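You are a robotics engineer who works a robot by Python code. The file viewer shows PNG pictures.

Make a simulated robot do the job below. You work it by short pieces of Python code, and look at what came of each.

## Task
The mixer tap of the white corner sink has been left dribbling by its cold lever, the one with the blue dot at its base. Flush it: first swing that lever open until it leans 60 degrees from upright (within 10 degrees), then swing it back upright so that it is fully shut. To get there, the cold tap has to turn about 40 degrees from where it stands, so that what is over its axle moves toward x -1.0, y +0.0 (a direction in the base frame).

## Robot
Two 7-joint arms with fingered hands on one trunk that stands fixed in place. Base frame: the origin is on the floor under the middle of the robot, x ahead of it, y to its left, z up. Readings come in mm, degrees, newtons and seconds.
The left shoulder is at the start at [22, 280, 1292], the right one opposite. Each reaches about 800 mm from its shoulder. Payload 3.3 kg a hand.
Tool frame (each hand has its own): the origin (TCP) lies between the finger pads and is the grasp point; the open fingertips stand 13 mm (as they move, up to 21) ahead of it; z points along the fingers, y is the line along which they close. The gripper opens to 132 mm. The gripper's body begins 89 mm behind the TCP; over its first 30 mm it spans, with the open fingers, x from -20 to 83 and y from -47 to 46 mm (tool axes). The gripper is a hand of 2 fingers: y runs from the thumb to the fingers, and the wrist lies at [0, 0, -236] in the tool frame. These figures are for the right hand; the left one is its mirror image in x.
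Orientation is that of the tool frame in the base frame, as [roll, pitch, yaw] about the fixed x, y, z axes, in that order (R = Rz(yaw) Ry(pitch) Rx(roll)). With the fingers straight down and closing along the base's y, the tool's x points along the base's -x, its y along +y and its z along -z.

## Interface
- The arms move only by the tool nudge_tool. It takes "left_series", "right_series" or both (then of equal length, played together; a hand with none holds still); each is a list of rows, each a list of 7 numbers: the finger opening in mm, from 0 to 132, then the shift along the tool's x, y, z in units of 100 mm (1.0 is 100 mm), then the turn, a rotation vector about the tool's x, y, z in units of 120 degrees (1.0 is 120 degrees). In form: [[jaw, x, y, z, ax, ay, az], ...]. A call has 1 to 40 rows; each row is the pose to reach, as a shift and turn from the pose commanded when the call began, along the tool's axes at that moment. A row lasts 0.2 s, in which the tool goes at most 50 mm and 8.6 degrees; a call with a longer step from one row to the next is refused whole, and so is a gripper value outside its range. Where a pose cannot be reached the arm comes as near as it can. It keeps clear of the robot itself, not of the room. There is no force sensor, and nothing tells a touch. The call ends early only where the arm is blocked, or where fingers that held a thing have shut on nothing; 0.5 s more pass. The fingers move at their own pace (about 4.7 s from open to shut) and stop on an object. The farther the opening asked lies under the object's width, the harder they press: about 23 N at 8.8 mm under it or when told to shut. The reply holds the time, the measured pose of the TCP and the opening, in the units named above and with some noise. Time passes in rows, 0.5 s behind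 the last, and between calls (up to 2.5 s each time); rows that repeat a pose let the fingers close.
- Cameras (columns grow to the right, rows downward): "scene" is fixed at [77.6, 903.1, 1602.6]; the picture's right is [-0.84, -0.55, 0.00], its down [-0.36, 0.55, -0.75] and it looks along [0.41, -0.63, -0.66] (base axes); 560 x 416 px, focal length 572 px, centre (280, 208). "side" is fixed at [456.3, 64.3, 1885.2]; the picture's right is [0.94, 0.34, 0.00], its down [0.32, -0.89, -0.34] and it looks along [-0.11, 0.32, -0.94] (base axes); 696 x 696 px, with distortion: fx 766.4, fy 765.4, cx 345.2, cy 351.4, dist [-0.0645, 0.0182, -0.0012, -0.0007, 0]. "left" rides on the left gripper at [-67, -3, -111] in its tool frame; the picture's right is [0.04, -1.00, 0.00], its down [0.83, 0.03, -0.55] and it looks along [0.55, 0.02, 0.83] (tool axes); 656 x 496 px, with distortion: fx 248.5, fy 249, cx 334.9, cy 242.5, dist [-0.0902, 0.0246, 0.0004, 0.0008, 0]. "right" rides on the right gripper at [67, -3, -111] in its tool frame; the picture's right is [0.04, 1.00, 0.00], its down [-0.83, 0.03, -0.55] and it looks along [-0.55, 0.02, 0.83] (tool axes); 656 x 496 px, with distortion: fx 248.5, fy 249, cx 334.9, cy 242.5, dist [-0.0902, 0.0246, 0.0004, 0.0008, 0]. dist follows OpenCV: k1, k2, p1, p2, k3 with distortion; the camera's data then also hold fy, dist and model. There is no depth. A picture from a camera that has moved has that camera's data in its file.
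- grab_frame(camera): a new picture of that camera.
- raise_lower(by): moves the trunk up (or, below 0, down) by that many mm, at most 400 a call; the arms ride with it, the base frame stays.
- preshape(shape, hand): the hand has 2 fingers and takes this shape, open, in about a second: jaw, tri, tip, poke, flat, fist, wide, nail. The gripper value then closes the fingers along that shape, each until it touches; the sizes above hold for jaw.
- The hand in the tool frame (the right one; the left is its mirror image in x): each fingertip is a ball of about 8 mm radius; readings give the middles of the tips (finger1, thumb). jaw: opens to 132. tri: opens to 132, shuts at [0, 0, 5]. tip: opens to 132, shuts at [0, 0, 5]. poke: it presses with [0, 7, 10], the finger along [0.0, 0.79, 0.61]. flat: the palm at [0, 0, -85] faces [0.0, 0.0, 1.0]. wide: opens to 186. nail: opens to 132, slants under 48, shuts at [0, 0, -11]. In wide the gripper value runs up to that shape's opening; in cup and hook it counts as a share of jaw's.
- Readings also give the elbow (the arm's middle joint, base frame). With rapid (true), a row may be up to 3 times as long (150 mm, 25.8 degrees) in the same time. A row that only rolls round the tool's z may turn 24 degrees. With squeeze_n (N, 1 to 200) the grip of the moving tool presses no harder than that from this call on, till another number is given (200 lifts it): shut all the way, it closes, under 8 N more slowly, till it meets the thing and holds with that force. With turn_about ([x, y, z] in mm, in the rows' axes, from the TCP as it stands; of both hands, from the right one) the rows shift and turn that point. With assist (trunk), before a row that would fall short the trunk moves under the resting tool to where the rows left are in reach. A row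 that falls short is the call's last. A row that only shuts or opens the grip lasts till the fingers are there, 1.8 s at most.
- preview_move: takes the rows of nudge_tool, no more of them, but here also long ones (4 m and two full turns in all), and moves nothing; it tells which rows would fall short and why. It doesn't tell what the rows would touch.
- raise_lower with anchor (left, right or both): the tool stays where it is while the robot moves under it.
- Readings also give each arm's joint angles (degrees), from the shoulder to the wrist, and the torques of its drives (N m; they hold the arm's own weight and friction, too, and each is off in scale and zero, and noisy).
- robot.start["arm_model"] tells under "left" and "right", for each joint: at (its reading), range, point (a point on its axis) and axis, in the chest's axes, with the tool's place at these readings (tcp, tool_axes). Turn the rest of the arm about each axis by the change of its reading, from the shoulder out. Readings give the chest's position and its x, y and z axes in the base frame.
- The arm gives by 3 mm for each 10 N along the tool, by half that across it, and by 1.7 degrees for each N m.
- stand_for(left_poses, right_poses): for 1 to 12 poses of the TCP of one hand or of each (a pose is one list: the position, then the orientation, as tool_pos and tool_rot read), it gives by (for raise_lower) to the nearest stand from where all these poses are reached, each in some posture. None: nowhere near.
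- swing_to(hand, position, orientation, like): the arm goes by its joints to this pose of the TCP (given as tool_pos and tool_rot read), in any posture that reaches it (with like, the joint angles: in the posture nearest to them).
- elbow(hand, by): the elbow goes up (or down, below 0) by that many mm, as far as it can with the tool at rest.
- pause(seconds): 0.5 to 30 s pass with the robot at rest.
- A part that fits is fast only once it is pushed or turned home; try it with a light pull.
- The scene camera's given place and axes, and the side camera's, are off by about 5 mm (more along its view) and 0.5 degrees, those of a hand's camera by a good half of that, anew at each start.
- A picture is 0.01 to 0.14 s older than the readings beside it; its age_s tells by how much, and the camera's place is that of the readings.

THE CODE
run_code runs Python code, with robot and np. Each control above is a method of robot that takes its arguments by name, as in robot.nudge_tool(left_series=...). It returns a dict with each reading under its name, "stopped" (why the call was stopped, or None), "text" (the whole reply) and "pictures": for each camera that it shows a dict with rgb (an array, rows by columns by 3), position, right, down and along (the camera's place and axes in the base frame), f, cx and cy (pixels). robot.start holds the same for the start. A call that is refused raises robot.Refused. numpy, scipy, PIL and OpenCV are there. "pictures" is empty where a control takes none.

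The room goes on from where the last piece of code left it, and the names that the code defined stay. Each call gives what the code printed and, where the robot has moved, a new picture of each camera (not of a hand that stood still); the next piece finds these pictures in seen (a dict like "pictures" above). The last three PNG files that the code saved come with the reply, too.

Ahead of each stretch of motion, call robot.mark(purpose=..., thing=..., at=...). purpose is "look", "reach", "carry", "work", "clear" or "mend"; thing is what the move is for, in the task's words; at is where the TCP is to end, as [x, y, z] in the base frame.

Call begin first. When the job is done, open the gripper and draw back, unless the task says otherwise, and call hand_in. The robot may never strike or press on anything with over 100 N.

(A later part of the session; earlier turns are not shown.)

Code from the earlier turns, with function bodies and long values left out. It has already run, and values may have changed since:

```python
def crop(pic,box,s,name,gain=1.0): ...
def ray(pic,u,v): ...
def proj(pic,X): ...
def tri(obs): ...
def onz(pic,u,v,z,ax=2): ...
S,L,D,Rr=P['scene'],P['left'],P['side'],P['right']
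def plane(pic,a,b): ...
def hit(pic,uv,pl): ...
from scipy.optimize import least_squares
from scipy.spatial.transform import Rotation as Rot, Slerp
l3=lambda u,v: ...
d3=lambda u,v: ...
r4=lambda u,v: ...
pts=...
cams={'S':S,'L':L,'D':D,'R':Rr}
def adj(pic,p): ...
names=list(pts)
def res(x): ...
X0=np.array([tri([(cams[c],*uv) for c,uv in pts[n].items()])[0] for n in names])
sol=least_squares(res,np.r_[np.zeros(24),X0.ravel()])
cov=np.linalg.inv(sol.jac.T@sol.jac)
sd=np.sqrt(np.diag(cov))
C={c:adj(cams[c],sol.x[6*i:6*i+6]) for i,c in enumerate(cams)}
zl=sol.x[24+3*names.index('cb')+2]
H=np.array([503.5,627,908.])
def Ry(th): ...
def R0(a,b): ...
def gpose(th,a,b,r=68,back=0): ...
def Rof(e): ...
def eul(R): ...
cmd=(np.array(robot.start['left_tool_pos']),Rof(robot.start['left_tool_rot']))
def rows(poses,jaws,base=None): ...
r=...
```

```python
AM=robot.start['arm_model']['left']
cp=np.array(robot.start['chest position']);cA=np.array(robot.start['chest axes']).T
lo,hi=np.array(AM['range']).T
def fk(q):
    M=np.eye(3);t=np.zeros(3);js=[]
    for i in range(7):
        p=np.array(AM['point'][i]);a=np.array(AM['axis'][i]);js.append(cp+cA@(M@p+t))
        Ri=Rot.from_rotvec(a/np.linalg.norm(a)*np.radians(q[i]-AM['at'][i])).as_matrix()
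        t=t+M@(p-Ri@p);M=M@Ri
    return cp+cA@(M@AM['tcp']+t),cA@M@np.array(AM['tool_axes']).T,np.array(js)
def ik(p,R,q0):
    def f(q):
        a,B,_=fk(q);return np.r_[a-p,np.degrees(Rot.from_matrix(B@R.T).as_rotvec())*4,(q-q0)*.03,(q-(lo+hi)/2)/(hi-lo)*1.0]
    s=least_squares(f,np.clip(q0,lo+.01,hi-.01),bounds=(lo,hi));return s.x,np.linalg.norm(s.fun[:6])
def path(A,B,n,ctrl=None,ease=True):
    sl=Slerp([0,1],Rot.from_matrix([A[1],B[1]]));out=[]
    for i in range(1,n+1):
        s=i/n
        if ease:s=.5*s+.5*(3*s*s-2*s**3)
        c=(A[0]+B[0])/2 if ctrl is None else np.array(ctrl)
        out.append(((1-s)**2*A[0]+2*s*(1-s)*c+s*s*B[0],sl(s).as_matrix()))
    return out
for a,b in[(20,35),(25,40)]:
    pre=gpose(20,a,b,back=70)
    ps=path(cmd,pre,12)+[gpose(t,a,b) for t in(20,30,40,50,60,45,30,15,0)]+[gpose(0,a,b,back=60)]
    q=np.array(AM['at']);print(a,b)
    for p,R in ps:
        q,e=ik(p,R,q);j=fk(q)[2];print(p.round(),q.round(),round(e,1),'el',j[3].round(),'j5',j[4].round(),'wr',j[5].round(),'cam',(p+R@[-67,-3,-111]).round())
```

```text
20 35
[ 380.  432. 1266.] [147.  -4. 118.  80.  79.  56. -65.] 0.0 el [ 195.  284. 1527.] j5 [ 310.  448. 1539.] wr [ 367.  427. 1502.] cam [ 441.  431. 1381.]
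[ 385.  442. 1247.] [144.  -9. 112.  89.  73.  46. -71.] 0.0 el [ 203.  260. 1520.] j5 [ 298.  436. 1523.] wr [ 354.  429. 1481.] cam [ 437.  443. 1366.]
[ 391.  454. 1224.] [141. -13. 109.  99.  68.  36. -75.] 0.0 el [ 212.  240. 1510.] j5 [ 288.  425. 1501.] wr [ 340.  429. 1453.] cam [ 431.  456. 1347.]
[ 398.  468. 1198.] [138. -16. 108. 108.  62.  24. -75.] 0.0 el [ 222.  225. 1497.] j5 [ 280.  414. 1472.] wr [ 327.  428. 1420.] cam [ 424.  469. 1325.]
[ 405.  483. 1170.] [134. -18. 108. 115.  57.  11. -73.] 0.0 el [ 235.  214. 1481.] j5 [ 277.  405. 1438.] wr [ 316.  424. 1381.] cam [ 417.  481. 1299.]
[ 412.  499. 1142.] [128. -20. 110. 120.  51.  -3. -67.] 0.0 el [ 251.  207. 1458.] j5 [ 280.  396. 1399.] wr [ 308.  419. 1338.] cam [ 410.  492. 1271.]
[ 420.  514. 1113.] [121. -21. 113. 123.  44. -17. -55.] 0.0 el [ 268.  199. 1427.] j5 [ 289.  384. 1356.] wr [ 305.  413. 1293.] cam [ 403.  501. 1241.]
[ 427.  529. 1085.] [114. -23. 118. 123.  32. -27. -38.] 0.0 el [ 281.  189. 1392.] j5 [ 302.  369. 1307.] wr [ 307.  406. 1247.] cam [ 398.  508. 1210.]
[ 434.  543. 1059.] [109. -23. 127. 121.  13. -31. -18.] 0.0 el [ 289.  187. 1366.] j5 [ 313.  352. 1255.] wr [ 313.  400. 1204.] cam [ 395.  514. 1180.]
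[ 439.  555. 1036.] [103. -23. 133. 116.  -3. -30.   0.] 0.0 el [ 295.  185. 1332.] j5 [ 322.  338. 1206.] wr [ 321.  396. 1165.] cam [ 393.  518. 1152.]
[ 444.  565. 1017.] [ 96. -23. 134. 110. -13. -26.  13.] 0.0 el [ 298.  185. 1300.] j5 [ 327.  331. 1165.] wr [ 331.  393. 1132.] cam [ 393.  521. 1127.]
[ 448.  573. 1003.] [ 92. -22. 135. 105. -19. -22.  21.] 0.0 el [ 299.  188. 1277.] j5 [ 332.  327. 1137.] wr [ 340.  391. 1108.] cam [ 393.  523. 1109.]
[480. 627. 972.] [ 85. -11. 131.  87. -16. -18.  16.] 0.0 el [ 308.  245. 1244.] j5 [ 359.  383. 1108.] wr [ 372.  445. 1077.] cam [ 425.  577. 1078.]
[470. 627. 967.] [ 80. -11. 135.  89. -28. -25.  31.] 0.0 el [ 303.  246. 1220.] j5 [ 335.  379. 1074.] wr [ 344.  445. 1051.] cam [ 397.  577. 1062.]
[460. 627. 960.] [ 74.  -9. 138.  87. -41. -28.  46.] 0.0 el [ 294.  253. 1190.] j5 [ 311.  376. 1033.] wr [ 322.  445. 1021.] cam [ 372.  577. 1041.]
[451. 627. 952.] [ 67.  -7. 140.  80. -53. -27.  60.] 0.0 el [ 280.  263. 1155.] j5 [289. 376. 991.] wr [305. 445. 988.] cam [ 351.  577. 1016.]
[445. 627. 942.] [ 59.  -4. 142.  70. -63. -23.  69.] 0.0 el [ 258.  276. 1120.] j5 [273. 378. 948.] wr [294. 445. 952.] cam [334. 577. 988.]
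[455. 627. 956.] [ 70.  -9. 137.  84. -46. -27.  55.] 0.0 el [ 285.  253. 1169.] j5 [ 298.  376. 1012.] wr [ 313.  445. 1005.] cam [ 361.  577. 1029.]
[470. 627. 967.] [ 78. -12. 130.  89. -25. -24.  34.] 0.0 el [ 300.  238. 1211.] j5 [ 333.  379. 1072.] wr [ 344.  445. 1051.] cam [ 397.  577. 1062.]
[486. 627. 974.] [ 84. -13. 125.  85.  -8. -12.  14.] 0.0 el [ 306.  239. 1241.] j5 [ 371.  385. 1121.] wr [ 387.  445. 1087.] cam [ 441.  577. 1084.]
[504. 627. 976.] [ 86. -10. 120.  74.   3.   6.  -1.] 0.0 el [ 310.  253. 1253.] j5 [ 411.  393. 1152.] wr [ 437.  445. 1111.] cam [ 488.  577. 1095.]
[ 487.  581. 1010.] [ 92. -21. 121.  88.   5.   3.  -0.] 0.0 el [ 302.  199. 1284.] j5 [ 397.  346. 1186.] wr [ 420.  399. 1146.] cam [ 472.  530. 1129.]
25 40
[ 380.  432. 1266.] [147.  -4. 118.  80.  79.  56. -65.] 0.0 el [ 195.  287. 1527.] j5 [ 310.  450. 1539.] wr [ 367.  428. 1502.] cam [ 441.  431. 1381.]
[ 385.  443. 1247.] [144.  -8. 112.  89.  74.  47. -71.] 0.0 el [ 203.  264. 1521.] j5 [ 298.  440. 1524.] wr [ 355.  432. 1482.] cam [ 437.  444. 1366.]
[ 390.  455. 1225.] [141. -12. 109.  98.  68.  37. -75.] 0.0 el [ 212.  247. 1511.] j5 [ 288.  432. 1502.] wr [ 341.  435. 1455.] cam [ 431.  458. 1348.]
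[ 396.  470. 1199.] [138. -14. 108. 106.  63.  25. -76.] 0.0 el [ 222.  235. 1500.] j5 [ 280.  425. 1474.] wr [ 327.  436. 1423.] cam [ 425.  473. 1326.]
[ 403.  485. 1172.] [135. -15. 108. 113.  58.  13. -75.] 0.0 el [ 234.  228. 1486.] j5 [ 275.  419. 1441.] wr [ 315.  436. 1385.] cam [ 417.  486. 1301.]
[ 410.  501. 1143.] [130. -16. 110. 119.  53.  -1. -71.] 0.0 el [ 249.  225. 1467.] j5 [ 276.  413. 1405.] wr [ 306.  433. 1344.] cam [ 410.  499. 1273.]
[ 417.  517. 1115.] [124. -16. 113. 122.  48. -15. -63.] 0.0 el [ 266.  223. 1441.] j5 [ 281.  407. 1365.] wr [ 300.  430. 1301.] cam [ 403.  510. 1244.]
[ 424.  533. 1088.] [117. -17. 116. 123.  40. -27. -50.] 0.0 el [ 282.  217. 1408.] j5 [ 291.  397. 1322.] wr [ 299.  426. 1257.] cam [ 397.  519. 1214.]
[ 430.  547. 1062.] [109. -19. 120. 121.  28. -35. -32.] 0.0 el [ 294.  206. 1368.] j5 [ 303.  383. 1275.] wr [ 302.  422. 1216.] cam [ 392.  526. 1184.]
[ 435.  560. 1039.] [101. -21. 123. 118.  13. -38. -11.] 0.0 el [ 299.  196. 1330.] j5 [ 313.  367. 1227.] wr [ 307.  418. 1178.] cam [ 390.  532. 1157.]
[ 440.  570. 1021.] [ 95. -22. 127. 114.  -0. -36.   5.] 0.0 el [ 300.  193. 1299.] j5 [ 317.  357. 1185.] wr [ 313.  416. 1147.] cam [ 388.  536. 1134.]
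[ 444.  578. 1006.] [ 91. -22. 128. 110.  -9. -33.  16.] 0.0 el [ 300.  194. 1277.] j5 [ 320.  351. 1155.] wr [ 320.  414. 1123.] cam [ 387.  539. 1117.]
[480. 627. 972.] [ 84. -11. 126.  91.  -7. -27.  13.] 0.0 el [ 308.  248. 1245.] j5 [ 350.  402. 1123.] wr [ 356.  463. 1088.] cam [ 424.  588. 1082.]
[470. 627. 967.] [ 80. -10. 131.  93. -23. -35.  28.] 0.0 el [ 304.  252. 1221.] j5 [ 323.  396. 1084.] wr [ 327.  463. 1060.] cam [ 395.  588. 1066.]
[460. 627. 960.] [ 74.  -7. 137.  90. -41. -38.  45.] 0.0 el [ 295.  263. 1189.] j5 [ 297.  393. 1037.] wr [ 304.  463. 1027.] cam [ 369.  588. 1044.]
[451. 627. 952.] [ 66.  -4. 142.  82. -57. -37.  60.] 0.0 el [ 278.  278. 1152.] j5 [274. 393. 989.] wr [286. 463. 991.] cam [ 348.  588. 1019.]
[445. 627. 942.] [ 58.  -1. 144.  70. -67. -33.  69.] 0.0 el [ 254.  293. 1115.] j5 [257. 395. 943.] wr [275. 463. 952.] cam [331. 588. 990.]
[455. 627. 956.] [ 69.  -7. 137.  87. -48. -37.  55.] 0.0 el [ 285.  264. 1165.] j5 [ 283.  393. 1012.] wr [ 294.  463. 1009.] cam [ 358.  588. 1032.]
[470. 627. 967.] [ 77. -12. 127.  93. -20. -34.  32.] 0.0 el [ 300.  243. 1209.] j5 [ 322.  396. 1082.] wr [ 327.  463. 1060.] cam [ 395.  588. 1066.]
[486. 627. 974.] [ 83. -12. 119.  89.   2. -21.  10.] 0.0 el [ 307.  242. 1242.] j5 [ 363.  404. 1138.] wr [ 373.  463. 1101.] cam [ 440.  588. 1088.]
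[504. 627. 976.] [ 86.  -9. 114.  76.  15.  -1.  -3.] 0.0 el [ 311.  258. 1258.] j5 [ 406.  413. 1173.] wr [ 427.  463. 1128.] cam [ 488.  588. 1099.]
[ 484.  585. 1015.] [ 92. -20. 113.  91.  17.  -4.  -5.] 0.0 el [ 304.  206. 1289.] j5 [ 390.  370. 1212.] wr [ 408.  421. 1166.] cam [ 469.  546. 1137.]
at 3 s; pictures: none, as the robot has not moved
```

```python
a,b=15,35
pre=gpose(20,a,b,back=65)
ps=path(cmd,pre,16,ctrl=[375,500,1110])
jaws=list(np.linspace(125,46,14))+[46,46]
rw=rows(ps,jaws)
print(robot.preview_move(left_series=rw)['text'])
robot.mark(purpose='reach',thing='cold lever',at=[float(x) for x in gpose(20,a,b)[0].round()])
r=robot.nudge_tool(left_series=rw);print(r['text']);cmd=ps[-1];r1=r
print(cmd[0],eul(cmd[1]))
```

```text
every row is in reach
left fingertips at the last pose, as now bent (base frame): [[388.0, 598.0, 978.0], [523.0, 559.0, 1027.0]]
time_s: 10.7
left_tool_pos: [451.7, 572.6, 1005.8]
left_tool_rot: [-144.7, 55.2, -75.7]
left_opening: 44.8
left_shape: jaw
left_fingertips: [[0.4, 30.6, 5.3], [-1.0, -31.3, 4.8]]
left_joint angles: [97.5, -18.6, 142.5, 102.7, -22.7, -15.6, 17.3]
left_joint torques: [18.05, -1.23, -4.86, 0.99, -1.32, -0.08, -0.13]
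left_elbow: [304.4, 202.8, 1302.1]
right_tool_pos: [282.7, 17.4, 1167.0]
right_tool_rot: [-179.9, -0.1, -180.0]
right_opening: 131.9
right_shape: jaw
right_fingertips: [[-0.6, 74.5, 4.3], [0.3, -74.2, 5.7]]
right_joint angles: [128.1, -12.4, -89.5, 86.4, -83.8, 37.1, 101.1]
right_joint torques: [7.3, 4.72, 5.81, -3.48, 0.06, 0.0, 0.08]
right_elbow: [241.6, -192.8, 1463.9]
left joints allow a turn about the tool's z of: [10.0, -150.0]
trunk travel left (down, up): [-573.0, 188.0]
chest position: [3.6, 0.3, 1290.8]
chest axes: [[1.0, 0.0, -0.0094], [0.0, 1.0, -0.0006], [0.0094, 0.0006, 1.0]]
[ 454.54156865  575.56939251 1002.21985094] [-144.7   55.1  -75.8]
at 11 s; pictures: scene, left, side
```

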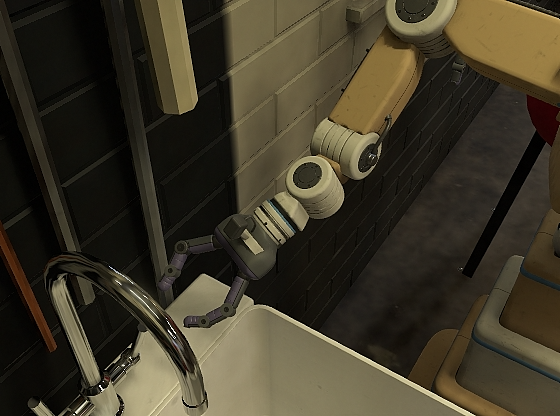

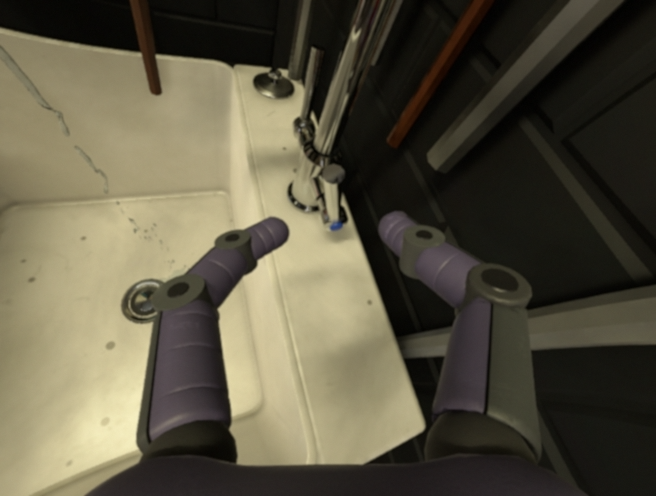

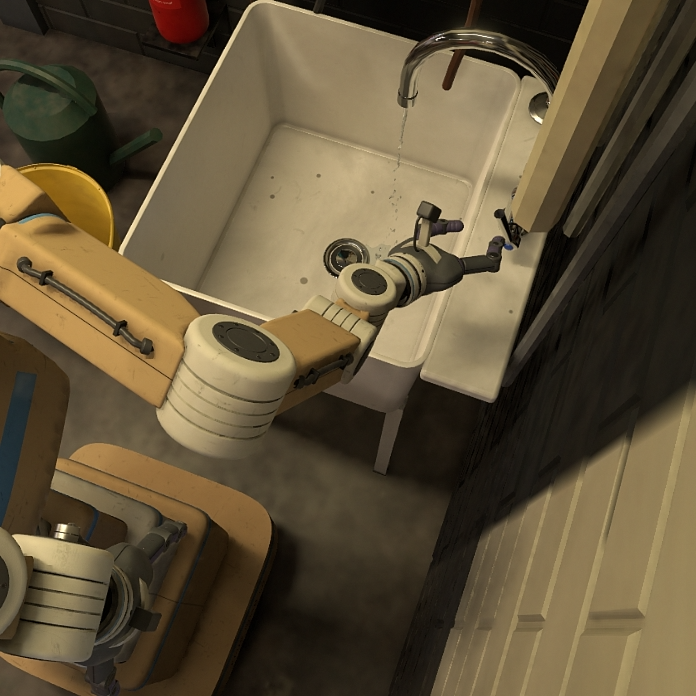

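```python
L1=seen['left'];S1=seen['scene'];D1=seen['side']
print({k:v for k,v in L1.items() if k!='rgb'});print(r1['pictures'].keys())
print(cmd[0]+cmd[1]@[-67,-3,-111])
g=robot.grab_frame(camera='left');print(g['text'])
crop(L1,(255,130,425,270),6,'a.png',1.3)
crop(S1,(100,200,300,400),5,'b.png',1.8)
crop(D1,(400,180,550,300),7,'c.png',1.5)
Xs={n:sol.x[24+3*i:27+3*i] for i,n in enumerate(names)}
for n in Xs: print(n,proj(L1,Xs[n]).round(1))
```

```text
{'position': array([ 400. ,  521.5, 1114.1]), 'right': array([ 0.9119, -0.2836,  0.2968]), 'down': array([-0.1333, -0.8883, -0.4394]), 'along': array([ 0.3883,  0.3612, -0.8478]), 'f': 248.5, 'cx': 334.9, 'cy': 242.5, 'fy': 249.0, 'dist': array([-0.0902,  0.0246,  0.0004,  0.0008,  0.    ]), 'model': 'radial', 'age_s': 0.121}
dict_keys([])
[ 403.9504096   524.08544623 1109.96463225]
taken
tip [[337.7 174.9]]
dot [[338.5 225.4]]
lspot [[370.3 298.9]]
s1 [[235.  281.6]]
s2 [[196.2 289.4]]
s3 [[113.7 344. ]]
s4 [[ 87.2 236.9]]
s5 [[ 34.5 278.5]]
cb [[427.2 422.5]]
cf [[325.9 475.7]]
spout [[-281.6 -271.3]]
wood [[-73.6 330.2]]
at 14 s; pictures: a.png, b.png, c.png
```

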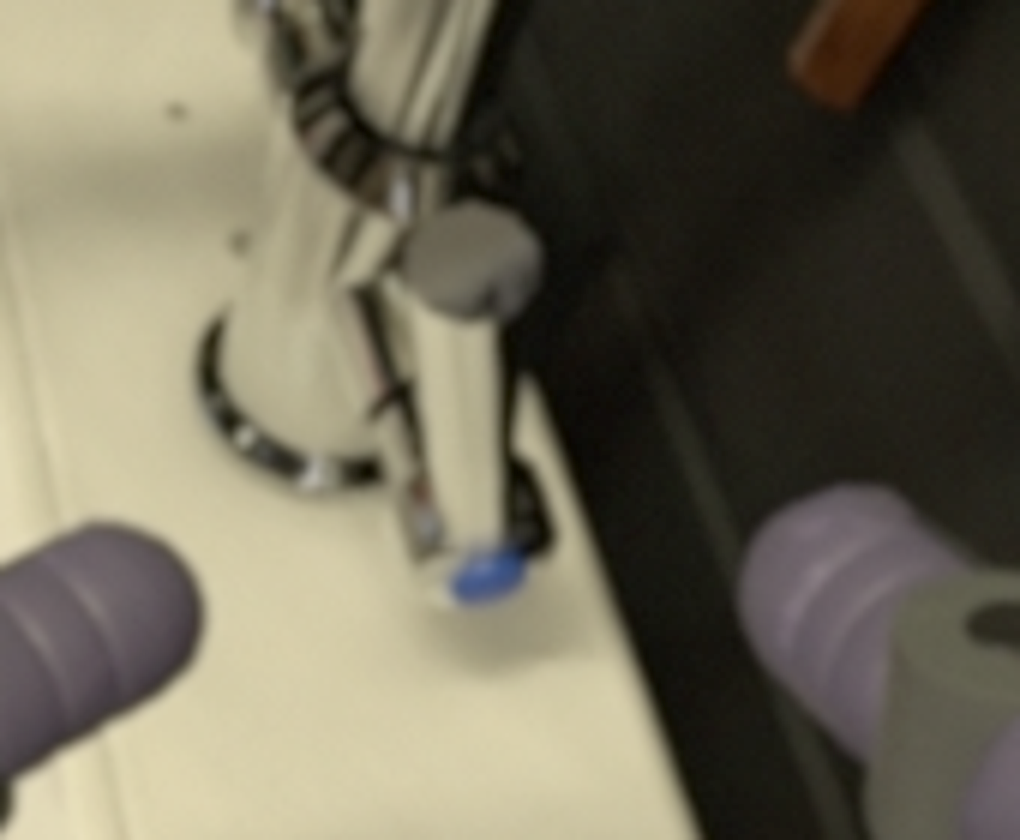

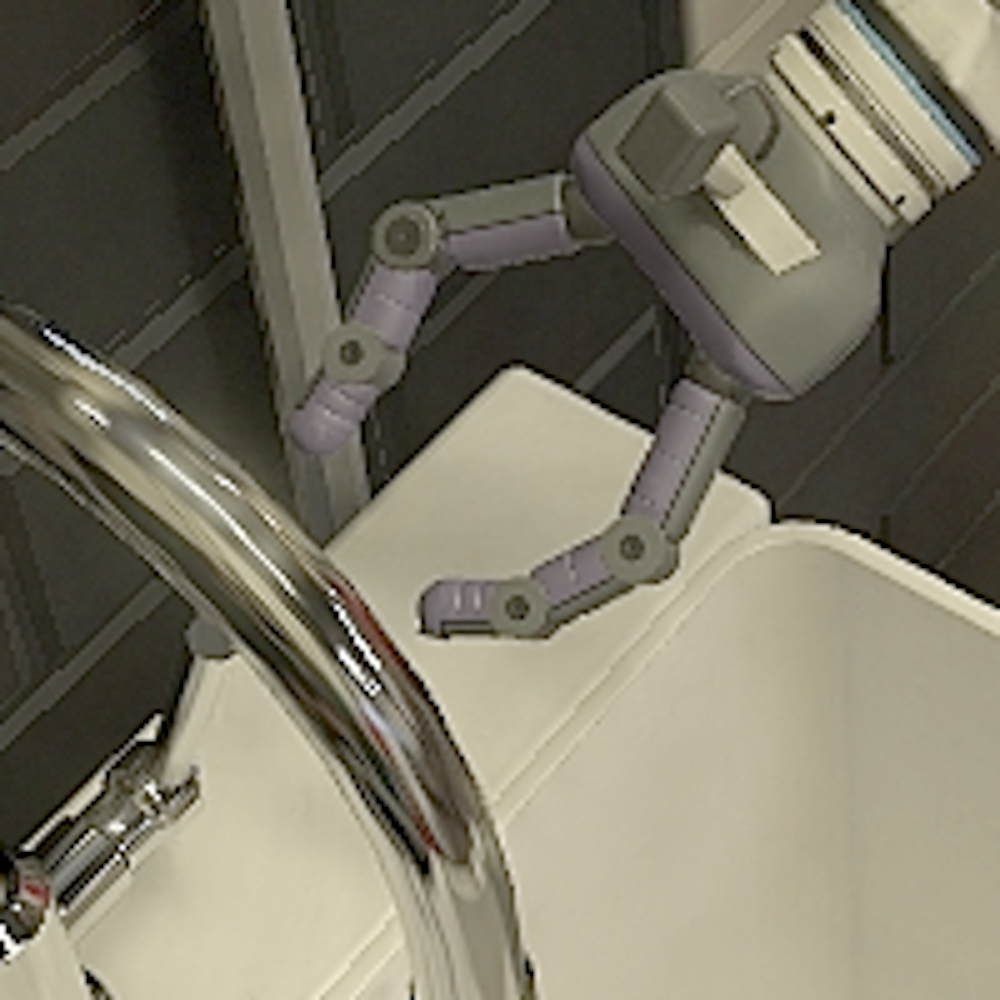

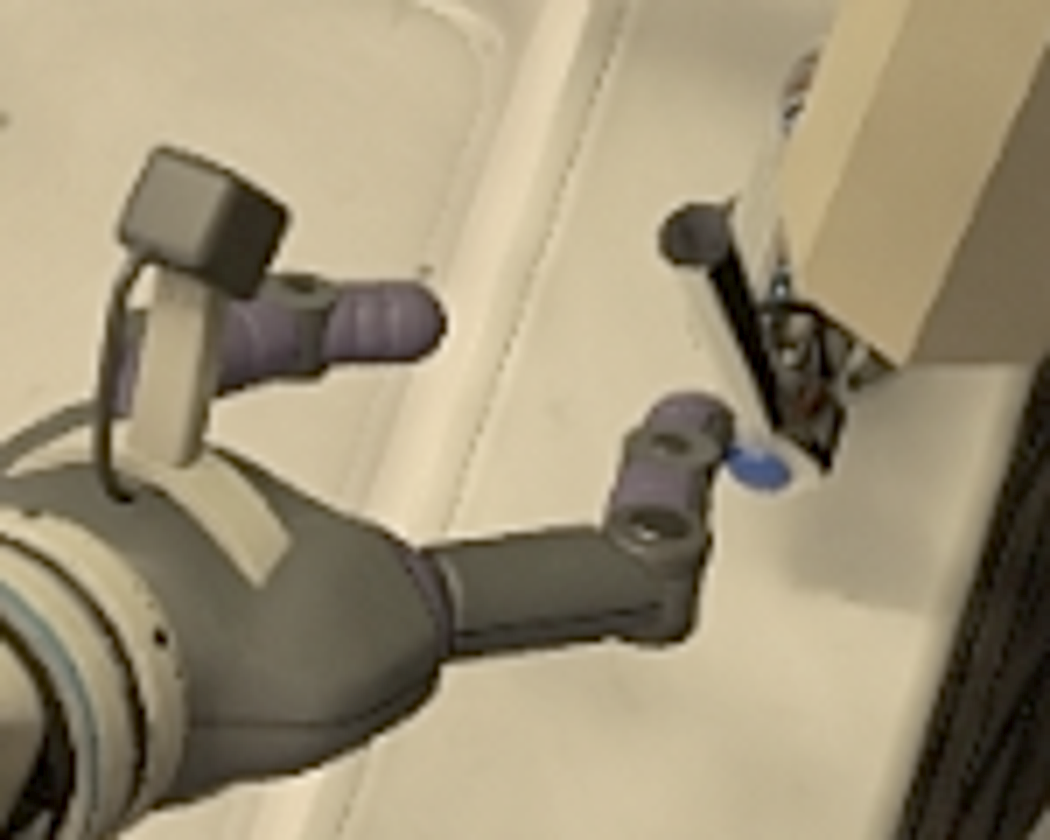

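```python
L1=robot.grab_frame(camera='left')['pictures']['left']
print({k:v for k,v in g['pictures']['left'].items() if k!='rgb'});print({k:v for k,v in L1.items() if k!='rgb'})
S1=robot.grab_frame(camera='scene')['pictures']['scene'];D1=robot.grab_frame(camera='side')['pictures']['side']
crop(L1,(255,130,425,320),6,'a.png',1.3)
crop(S1,(100,200,300,400),5,'b.png',1.8)
crop(D1,(400,180,550,300),7,'c.png',1.5)
for n in Xs: print(n,proj(L1,Xs[n]).round(1))
```

```text
{'position': array([ 399.9,  521.6, 1114. ]), 'right': array([ 0.9122, -0.2831,  0.2964]), 'down': array([-0.1329, -0.8883, -0.4395]), 'along': array([ 0.3877,  0.3615, -0.8479]), 'f': 248.5, 'cx': 334.9, 'cy': 242.5, 'fy': 249.0, 'dist': array([-0.0902,  0.0246,  0.0004,  0.0008,  0.    ]), 'model': 'radial', 'age_s': 0.111}
{'position': array([ 399.9,  521.6, 1114. ]), 'right': array([ 0.9122, -0.2831,  0.2964]), 'down': array([-0.133 , -0.8883, -0.4395]), 'along': array([ 0.3877,  0.3615, -0.8479]), 'f': 248.5, 'cx': 334.9, 'cy': 242.5, 'fy': 249.0, 'dist': array([-0.0902,  0.0246,  0.0004,  0.0008,  0.    ]), 'model': 'radial', 'age_s': 0.141}
tip [[338.1 175. ]]
dot [[338.8 225.5]]
lspot [[370.6 299. ]]
s1 [[235.2 281.7]]
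s2 [[196.4 289.4]]
s3 [[114. 344.]]
s4 [[ 87.6 236.9]]
s5 [[ 34.9 278.4]]
cb [[427.5 422.7]]
cf [[326.1 475.9]]
spout [[-278.9 -269.8]]
wood [[-72.9 329.8]]
at 17 s; pictures: a.png, b.png, c.png
```

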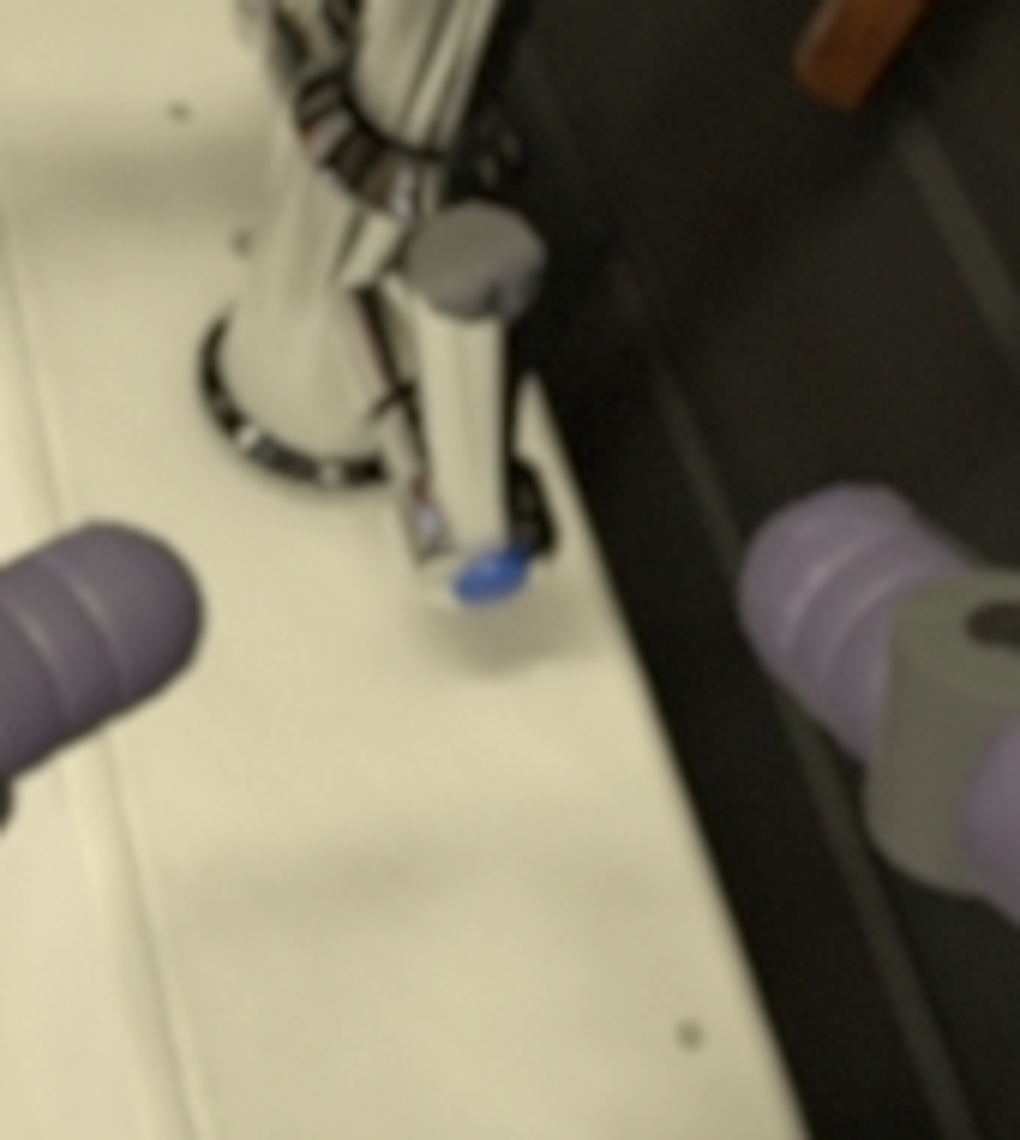

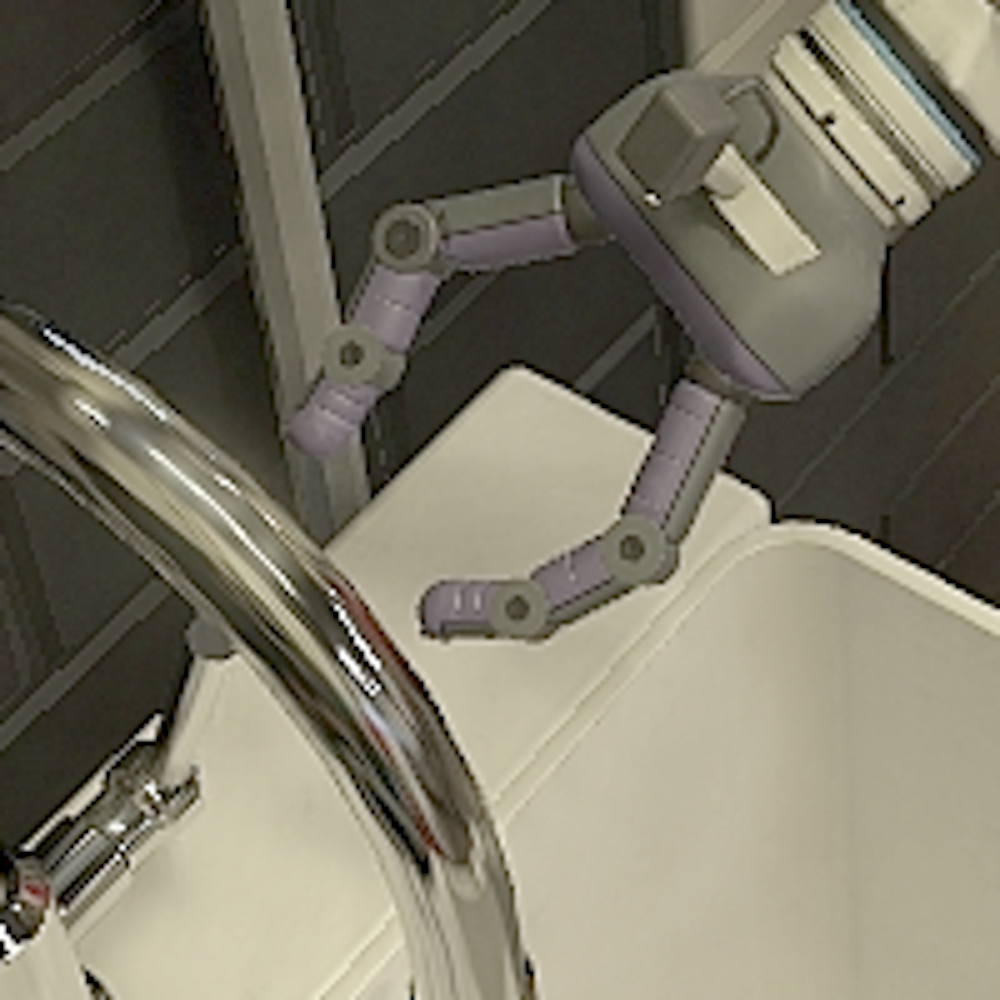

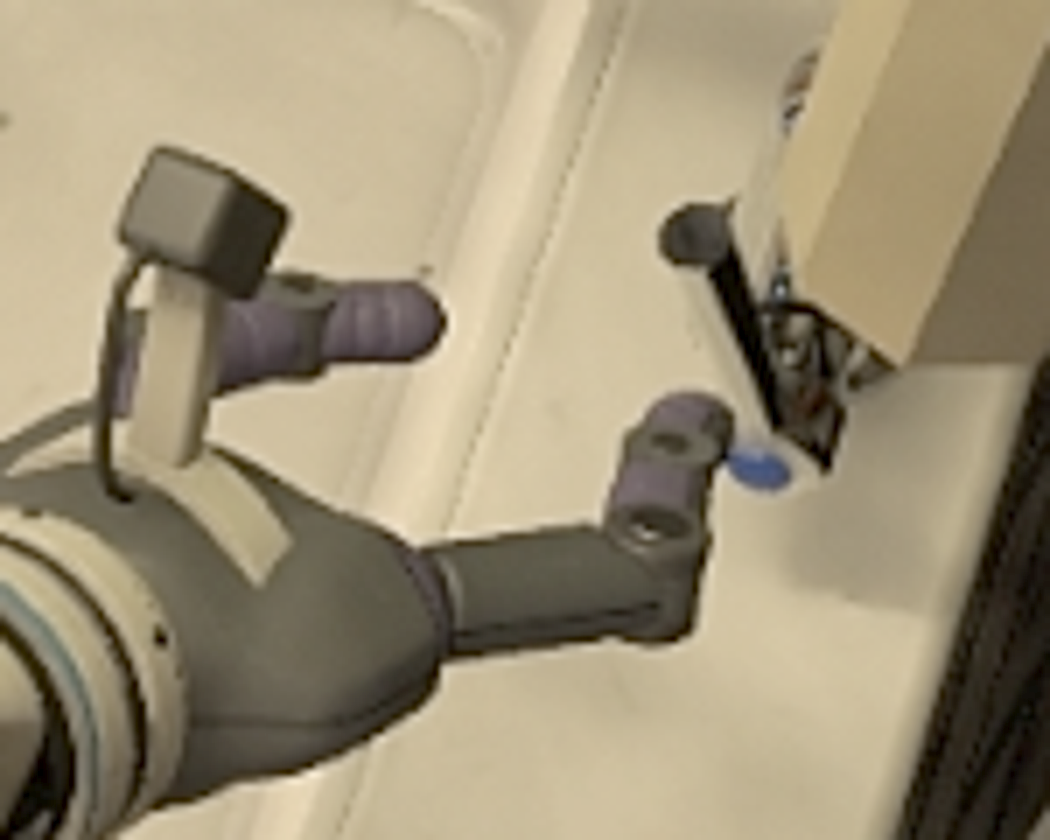

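```python
l6=lambda u,v:(255+u/6,130+v/6); s5=lambda u,v:(100+u/5,200+v/5); d7=lambda u,v:(400+u/7,180+v/7)
def spot(pic,u,v,w=5):
    g_=pic['rgb'].astype(float).mean(2);u0,v0=int(u),int(v);p=g_[v0-w:v0+w+1,u0-w:u0+w+1]
    d=np.median(np.r_[p[0],p[-1],p[:,0],p[:,-1]])-p;d=np.clip(d-.35*d.max(),0,None);yy,xx=np.mgrid[-w:w+1,-w:w+1]
    return (u0+.5+(d*xx).sum()/d.sum(),v0+.5+(d*yy).sum()/d.sum())
pts['tip']['M']=l6(476,259);pts['dot']['M']=l6(491,577);pts['lspot']['M']=l6(689,1034)
pts['s3']['M']=spot(L1,110,345,7);pts['s4']['M']=spot(L1,84,238);pts['s5']['M']=spot(L1,32,279,6)
print([pts[k]['M'] for k in('s3','s4','s5')])
Rm=Rof(r1['left_tool_rot']);pm=np.array(r1['left_tool_pos'])
ft=[pm+Rm@np.array(t) for t in([0,30.6,5],[0,-31.3,5])]
known=[(ft[0],{'M':l6(112,610),'S':s5(447,606),'D':d7(405,320)}),(ft[1],{'M':l6(828,590),'S':s5(320,430),'D':d7(688,432)})]
cams['M']=L1
def adjc(pic,p):
    B=np.stack([pic['right'],pic['down'],pic['along']],1);return adj(pic,np.r_[B@p[:3],B@p[3:]])
def getc(x): return {'S':adjc(S,x[0:6]),'D':adjc(D,x[6:12]),'R':adjc(Rr,x[12:18]),'L':adjc(L,x[18:24]),'M':adjc(L1,x[18:24])}
def res2(x):
    r=[]
    for i,s in enumerate([1,1,.6,.6]):
        p=x[6*i:6*i+6];r+=list(p[:3]/(4*s))+list(p[3:]/(.35*s))
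    cs=getc(x);X=x[24:].reshape(-1,3)
    for n,Xi in zip(names,X):
        for c,uv in pts[n].items(): r+=list((proj(cs[c],Xi)[0]-uv)/({'wood':3,'spout':1.5,'cb':1,'cf':1}.get(n,.5)))
    for Xi,o in known:
        for c,uv in o.items(): r+=list((proj(cs[c],Xi)[0]-uv)/(2 if c=='M' else 1))
    return np.array(r)
sol2=least_squares(res2,np.r_[np.zeros(24),X0.ravel()])
sd=np.sqrt(np.diag(np.linalg.inv(sol2.jac.T@sol2.jac)))
print(sol2.cost,sol2.x[:24].reshape(4,6).round(2));print(sol2.fun[24:].round(1))
Xs={n:sol2.x[24+3*i:27+3*i] for i,n in enumerate(names)}
for i,n in enumerate(names):print(n,Xs[n].round(1),sd[24+3*i:27+3*i].round(1))
C=getc(sol2.x)
d=Xs['tip']-Xs['dot'];print('len',np.hypot(d[0],d[2]),'ang',np.degrees(np.arctan2(-d[0],d[2])))
print('hot tip',tri([(C['S'],33.5,402.3),(C['M'],316.5,48)]))
print(robot.preview_move(left_series=[[46,0,0,0,0,0,0]])['text'],ft)
```

```text
[(np.float64(110.7333032219211), np.float64(345.52360734718457)), (np.float64(83.8591417307568), np.float64(238.30449815808183)), (np.float64(32.08688093950398), np.float64(279.7395117051688))]
13.781012939668539 [[ 0.41  1.58 -1.79 -0.29  0.19  0.06]
 [-1.22 -1.25  0.56  0.12  0.08 -0.15]
 [ 1.63  1.58 -2.52 -0.14  0.3   0.05]
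 [ 1.68 -0.81  4.71  0.04  0.03  0.21]]
[-0.1 -0.6 -0.7  0.   0.2 -0.3 -0.3  0.5  0.7 -0.7  0.9 -1.   0.3 -0.3 -0.2  0.   0.8  0.5 -0.2  0.2 -0.4  0.8  0.  -0.9  0.   0.1  0.1  0.  -0.   0.2  0.1
  0.1 -0.3 -0.  -0.1 -0.   0.1  0.1 -0.1  0.6  0.1  0.2  0.1 -0.  -0.3 -0.4 -0.1 -0.1 -0.   0.2 -0.2 -0.4  0.1  0.4  0.4 -0.4 -0.6 -0.3  0.9  0.9  0.6 -0.8
 -0.  -0.2  0.4  0.8  0.1  0.  -0.1 -0.1 -0.3 -0.1 -0.3  0.1  0.7  0.4  0.3  0.9 -0.5  0.6 -0.1 -0.3 -0.5 -0.  -0.5  0.5]
tip [473.1 624.1 991.5] [0.5 0.7 0.9]
dot [502.1 625.8 911.3] [0.8 1.1 1.8]
lspot [535.7 553.2 861.9] [0.9 0.9 1.7]
s1 [395.1 702.6 554.1] [ 1.6  6.7 15.6]
s2 [317.5 697.5 564.1] [ 2.3  6.2 14.4]
s3 [170.2 625.8 555.8] [2.3 1.7 6. ]
s4 [115.6 852.7 558.1] [3.9 4.6 8.5]
s5 [ 45.6 776.2 557.4] [3.6 2.8 6.4]
cb [553.3 418.4 858.4] [1.2 1.2 2.4]
cf [442.  418.1 856.2] [1.1 1.1 2.2]
spout [ 311.9  699.2 1058.1] [1.6 1.6 2.4]
wood [ 501.8  477.1 1242.8] [2.6 3.  3.7]
len 85.31924802219488 ang 19.88529747107748
hot tip (array([499.7, 772.9, 997.7]), [0.6, 0.6])
every row is in reach
left fingertips at the last pose, as now bent (base frame): [[427.0, 587.0, 992.0], [483.0, 570.0, 1013.0]] [array([425.8856861 , 584.46220987, 993.37948572]), array([ 482.09416718,  568.4783987 , 1013.79356016])]
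at 19 s; pictures: scene, side
```

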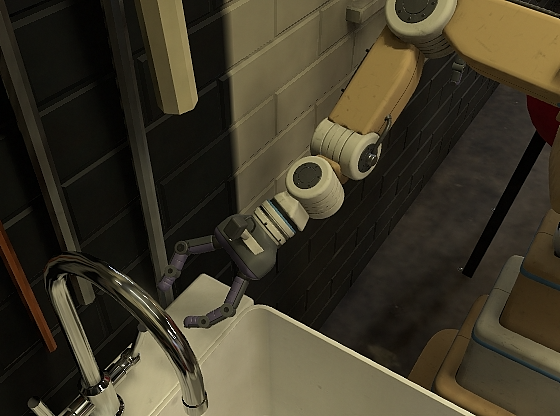

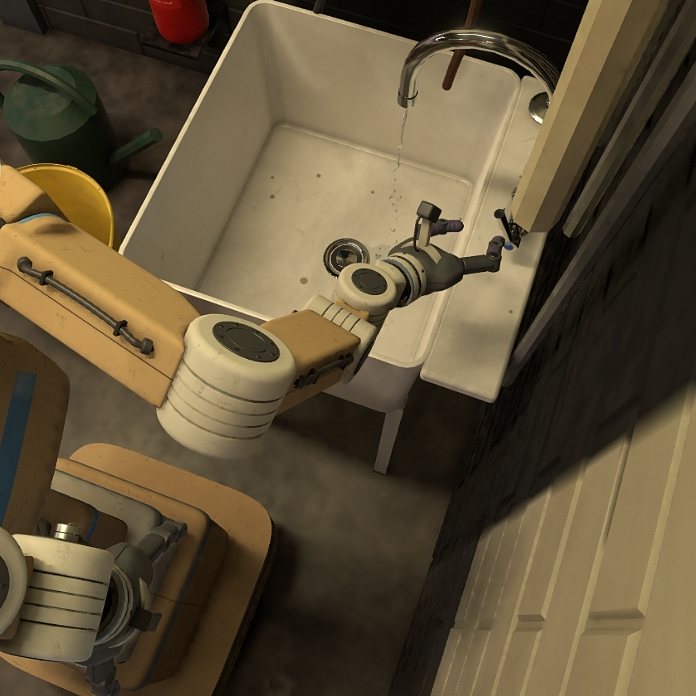

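```python
n_=Ry(19.9)@[1,0,0]
for uv in[s5(211,640),s5(192,700),s5(175,755)]: print(hit(C['S'],uv,(Xs['tip'],n_)))
H=np.array([502.1,627.0,911.3])
def gp(th,back=0,r=66,hth=None):
    R=Ry(th if hth is None else hth)@R0(a,b)
    return H+Ry(th)@np.array([0,0,r])-R@np.array([0,-.4,5+back]),R
cmd=(pm+np.array([.6,1.2,-.6]),cmd[1])
G=gp(20)
ps=path(cmd,G,6);jaws=[44,41,37,33,28,23]
sw=[gp(t) for t in list(range(25,61,5))+list(range(55,-6,-5))]
print(robot.preview_move(left_series=rows(ps+sw,20))['text'])
robot.mark(purpose='reach',thing='cold lever',at=[float(x) for x in G[0].round()])
r=robot.nudge_tool(left_series=rows(ps+[G],jaws+[0]),squeeze_n=20);print(r['text']);cmd=G;r2=r
print(cmd[0],eul(cmd[1]))
L2=robot.grab_frame(camera='left')['pictures']['left'];D2=robot.grab_frame(camera='side')['pictures']['side'];S2=robot.grab_frame(camera='scene')['pictures']['scene']
crop(L2,(250,160,420,330),6,'a.png',1.3);crop(S2,(90,260,230,400),7,'b.png',1.8);crop(D2,(430,170,550,290),8,'c.png',1.5)
```

```text
[473.8 623.6 989.5]
[485.8 625.8 956.4]
[497.6 627.8 923.8]
every row is in reach
left fingertips at the last pose, as now bent (base frame): [[478.0, 637.0, 979.0], [538.0, 620.0, 974.0]]
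time_s: 25.2
left_tool_pos: [477.4, 622.4, 975.5]
left_tool_rot: [-144.7, 55.4, -75.8]
left_opening: 8.6
left_shape: jaw
left_fingertips: [[0.8, 11.8, 4.9], [-1.0, -13.0, 4.5]]
left_joint angles: [87.3, -11.8, 133.1, 87.4, -15.9, -12.0, 17.0]
left_joint torques: [18.82, -0.34, -5.36, 0.61, -1.49, -0.12, -0.16]
left_elbow: [310.7, 241.5, 1260.6]
right_tool_pos: [283.3, 18.1, 1166.5]
right_tool_rot: [-179.9, -0.2, -180.0]
right_opening: 131.9
right_shape: jaw
right_fingertips: [[-0.6, 74.5, 4.3], [0.3, -74.2, 5.7]]
right_joint angles: [127.9, -12.5, -89.6, 86.5, -83.7, 36.9, 101.2]
right_joint torques: [7.51, 4.84, 6.43, -3.29, 0.02, 0.01, 0.15]
right_elbow: [241.6, -192.8, 1463.9]
left joints allow a turn about the tool's z of: [90.0, -160.0]
trunk travel left (down, up): [-573.0, 188.0]
chest position: [3.9, 0.4, 1291.7]
chest axes: [[1.0, 0.0, -0.0096], [0.0, 1.0, -0.0009], [0.0096, 0.0009, 1.0]]
[477.18659645 623.14732704 975.51993213] [-144.7   55.1  -75.8]
at 26 s; pictures: scene, left, side, a.png, b.png, c.png
```

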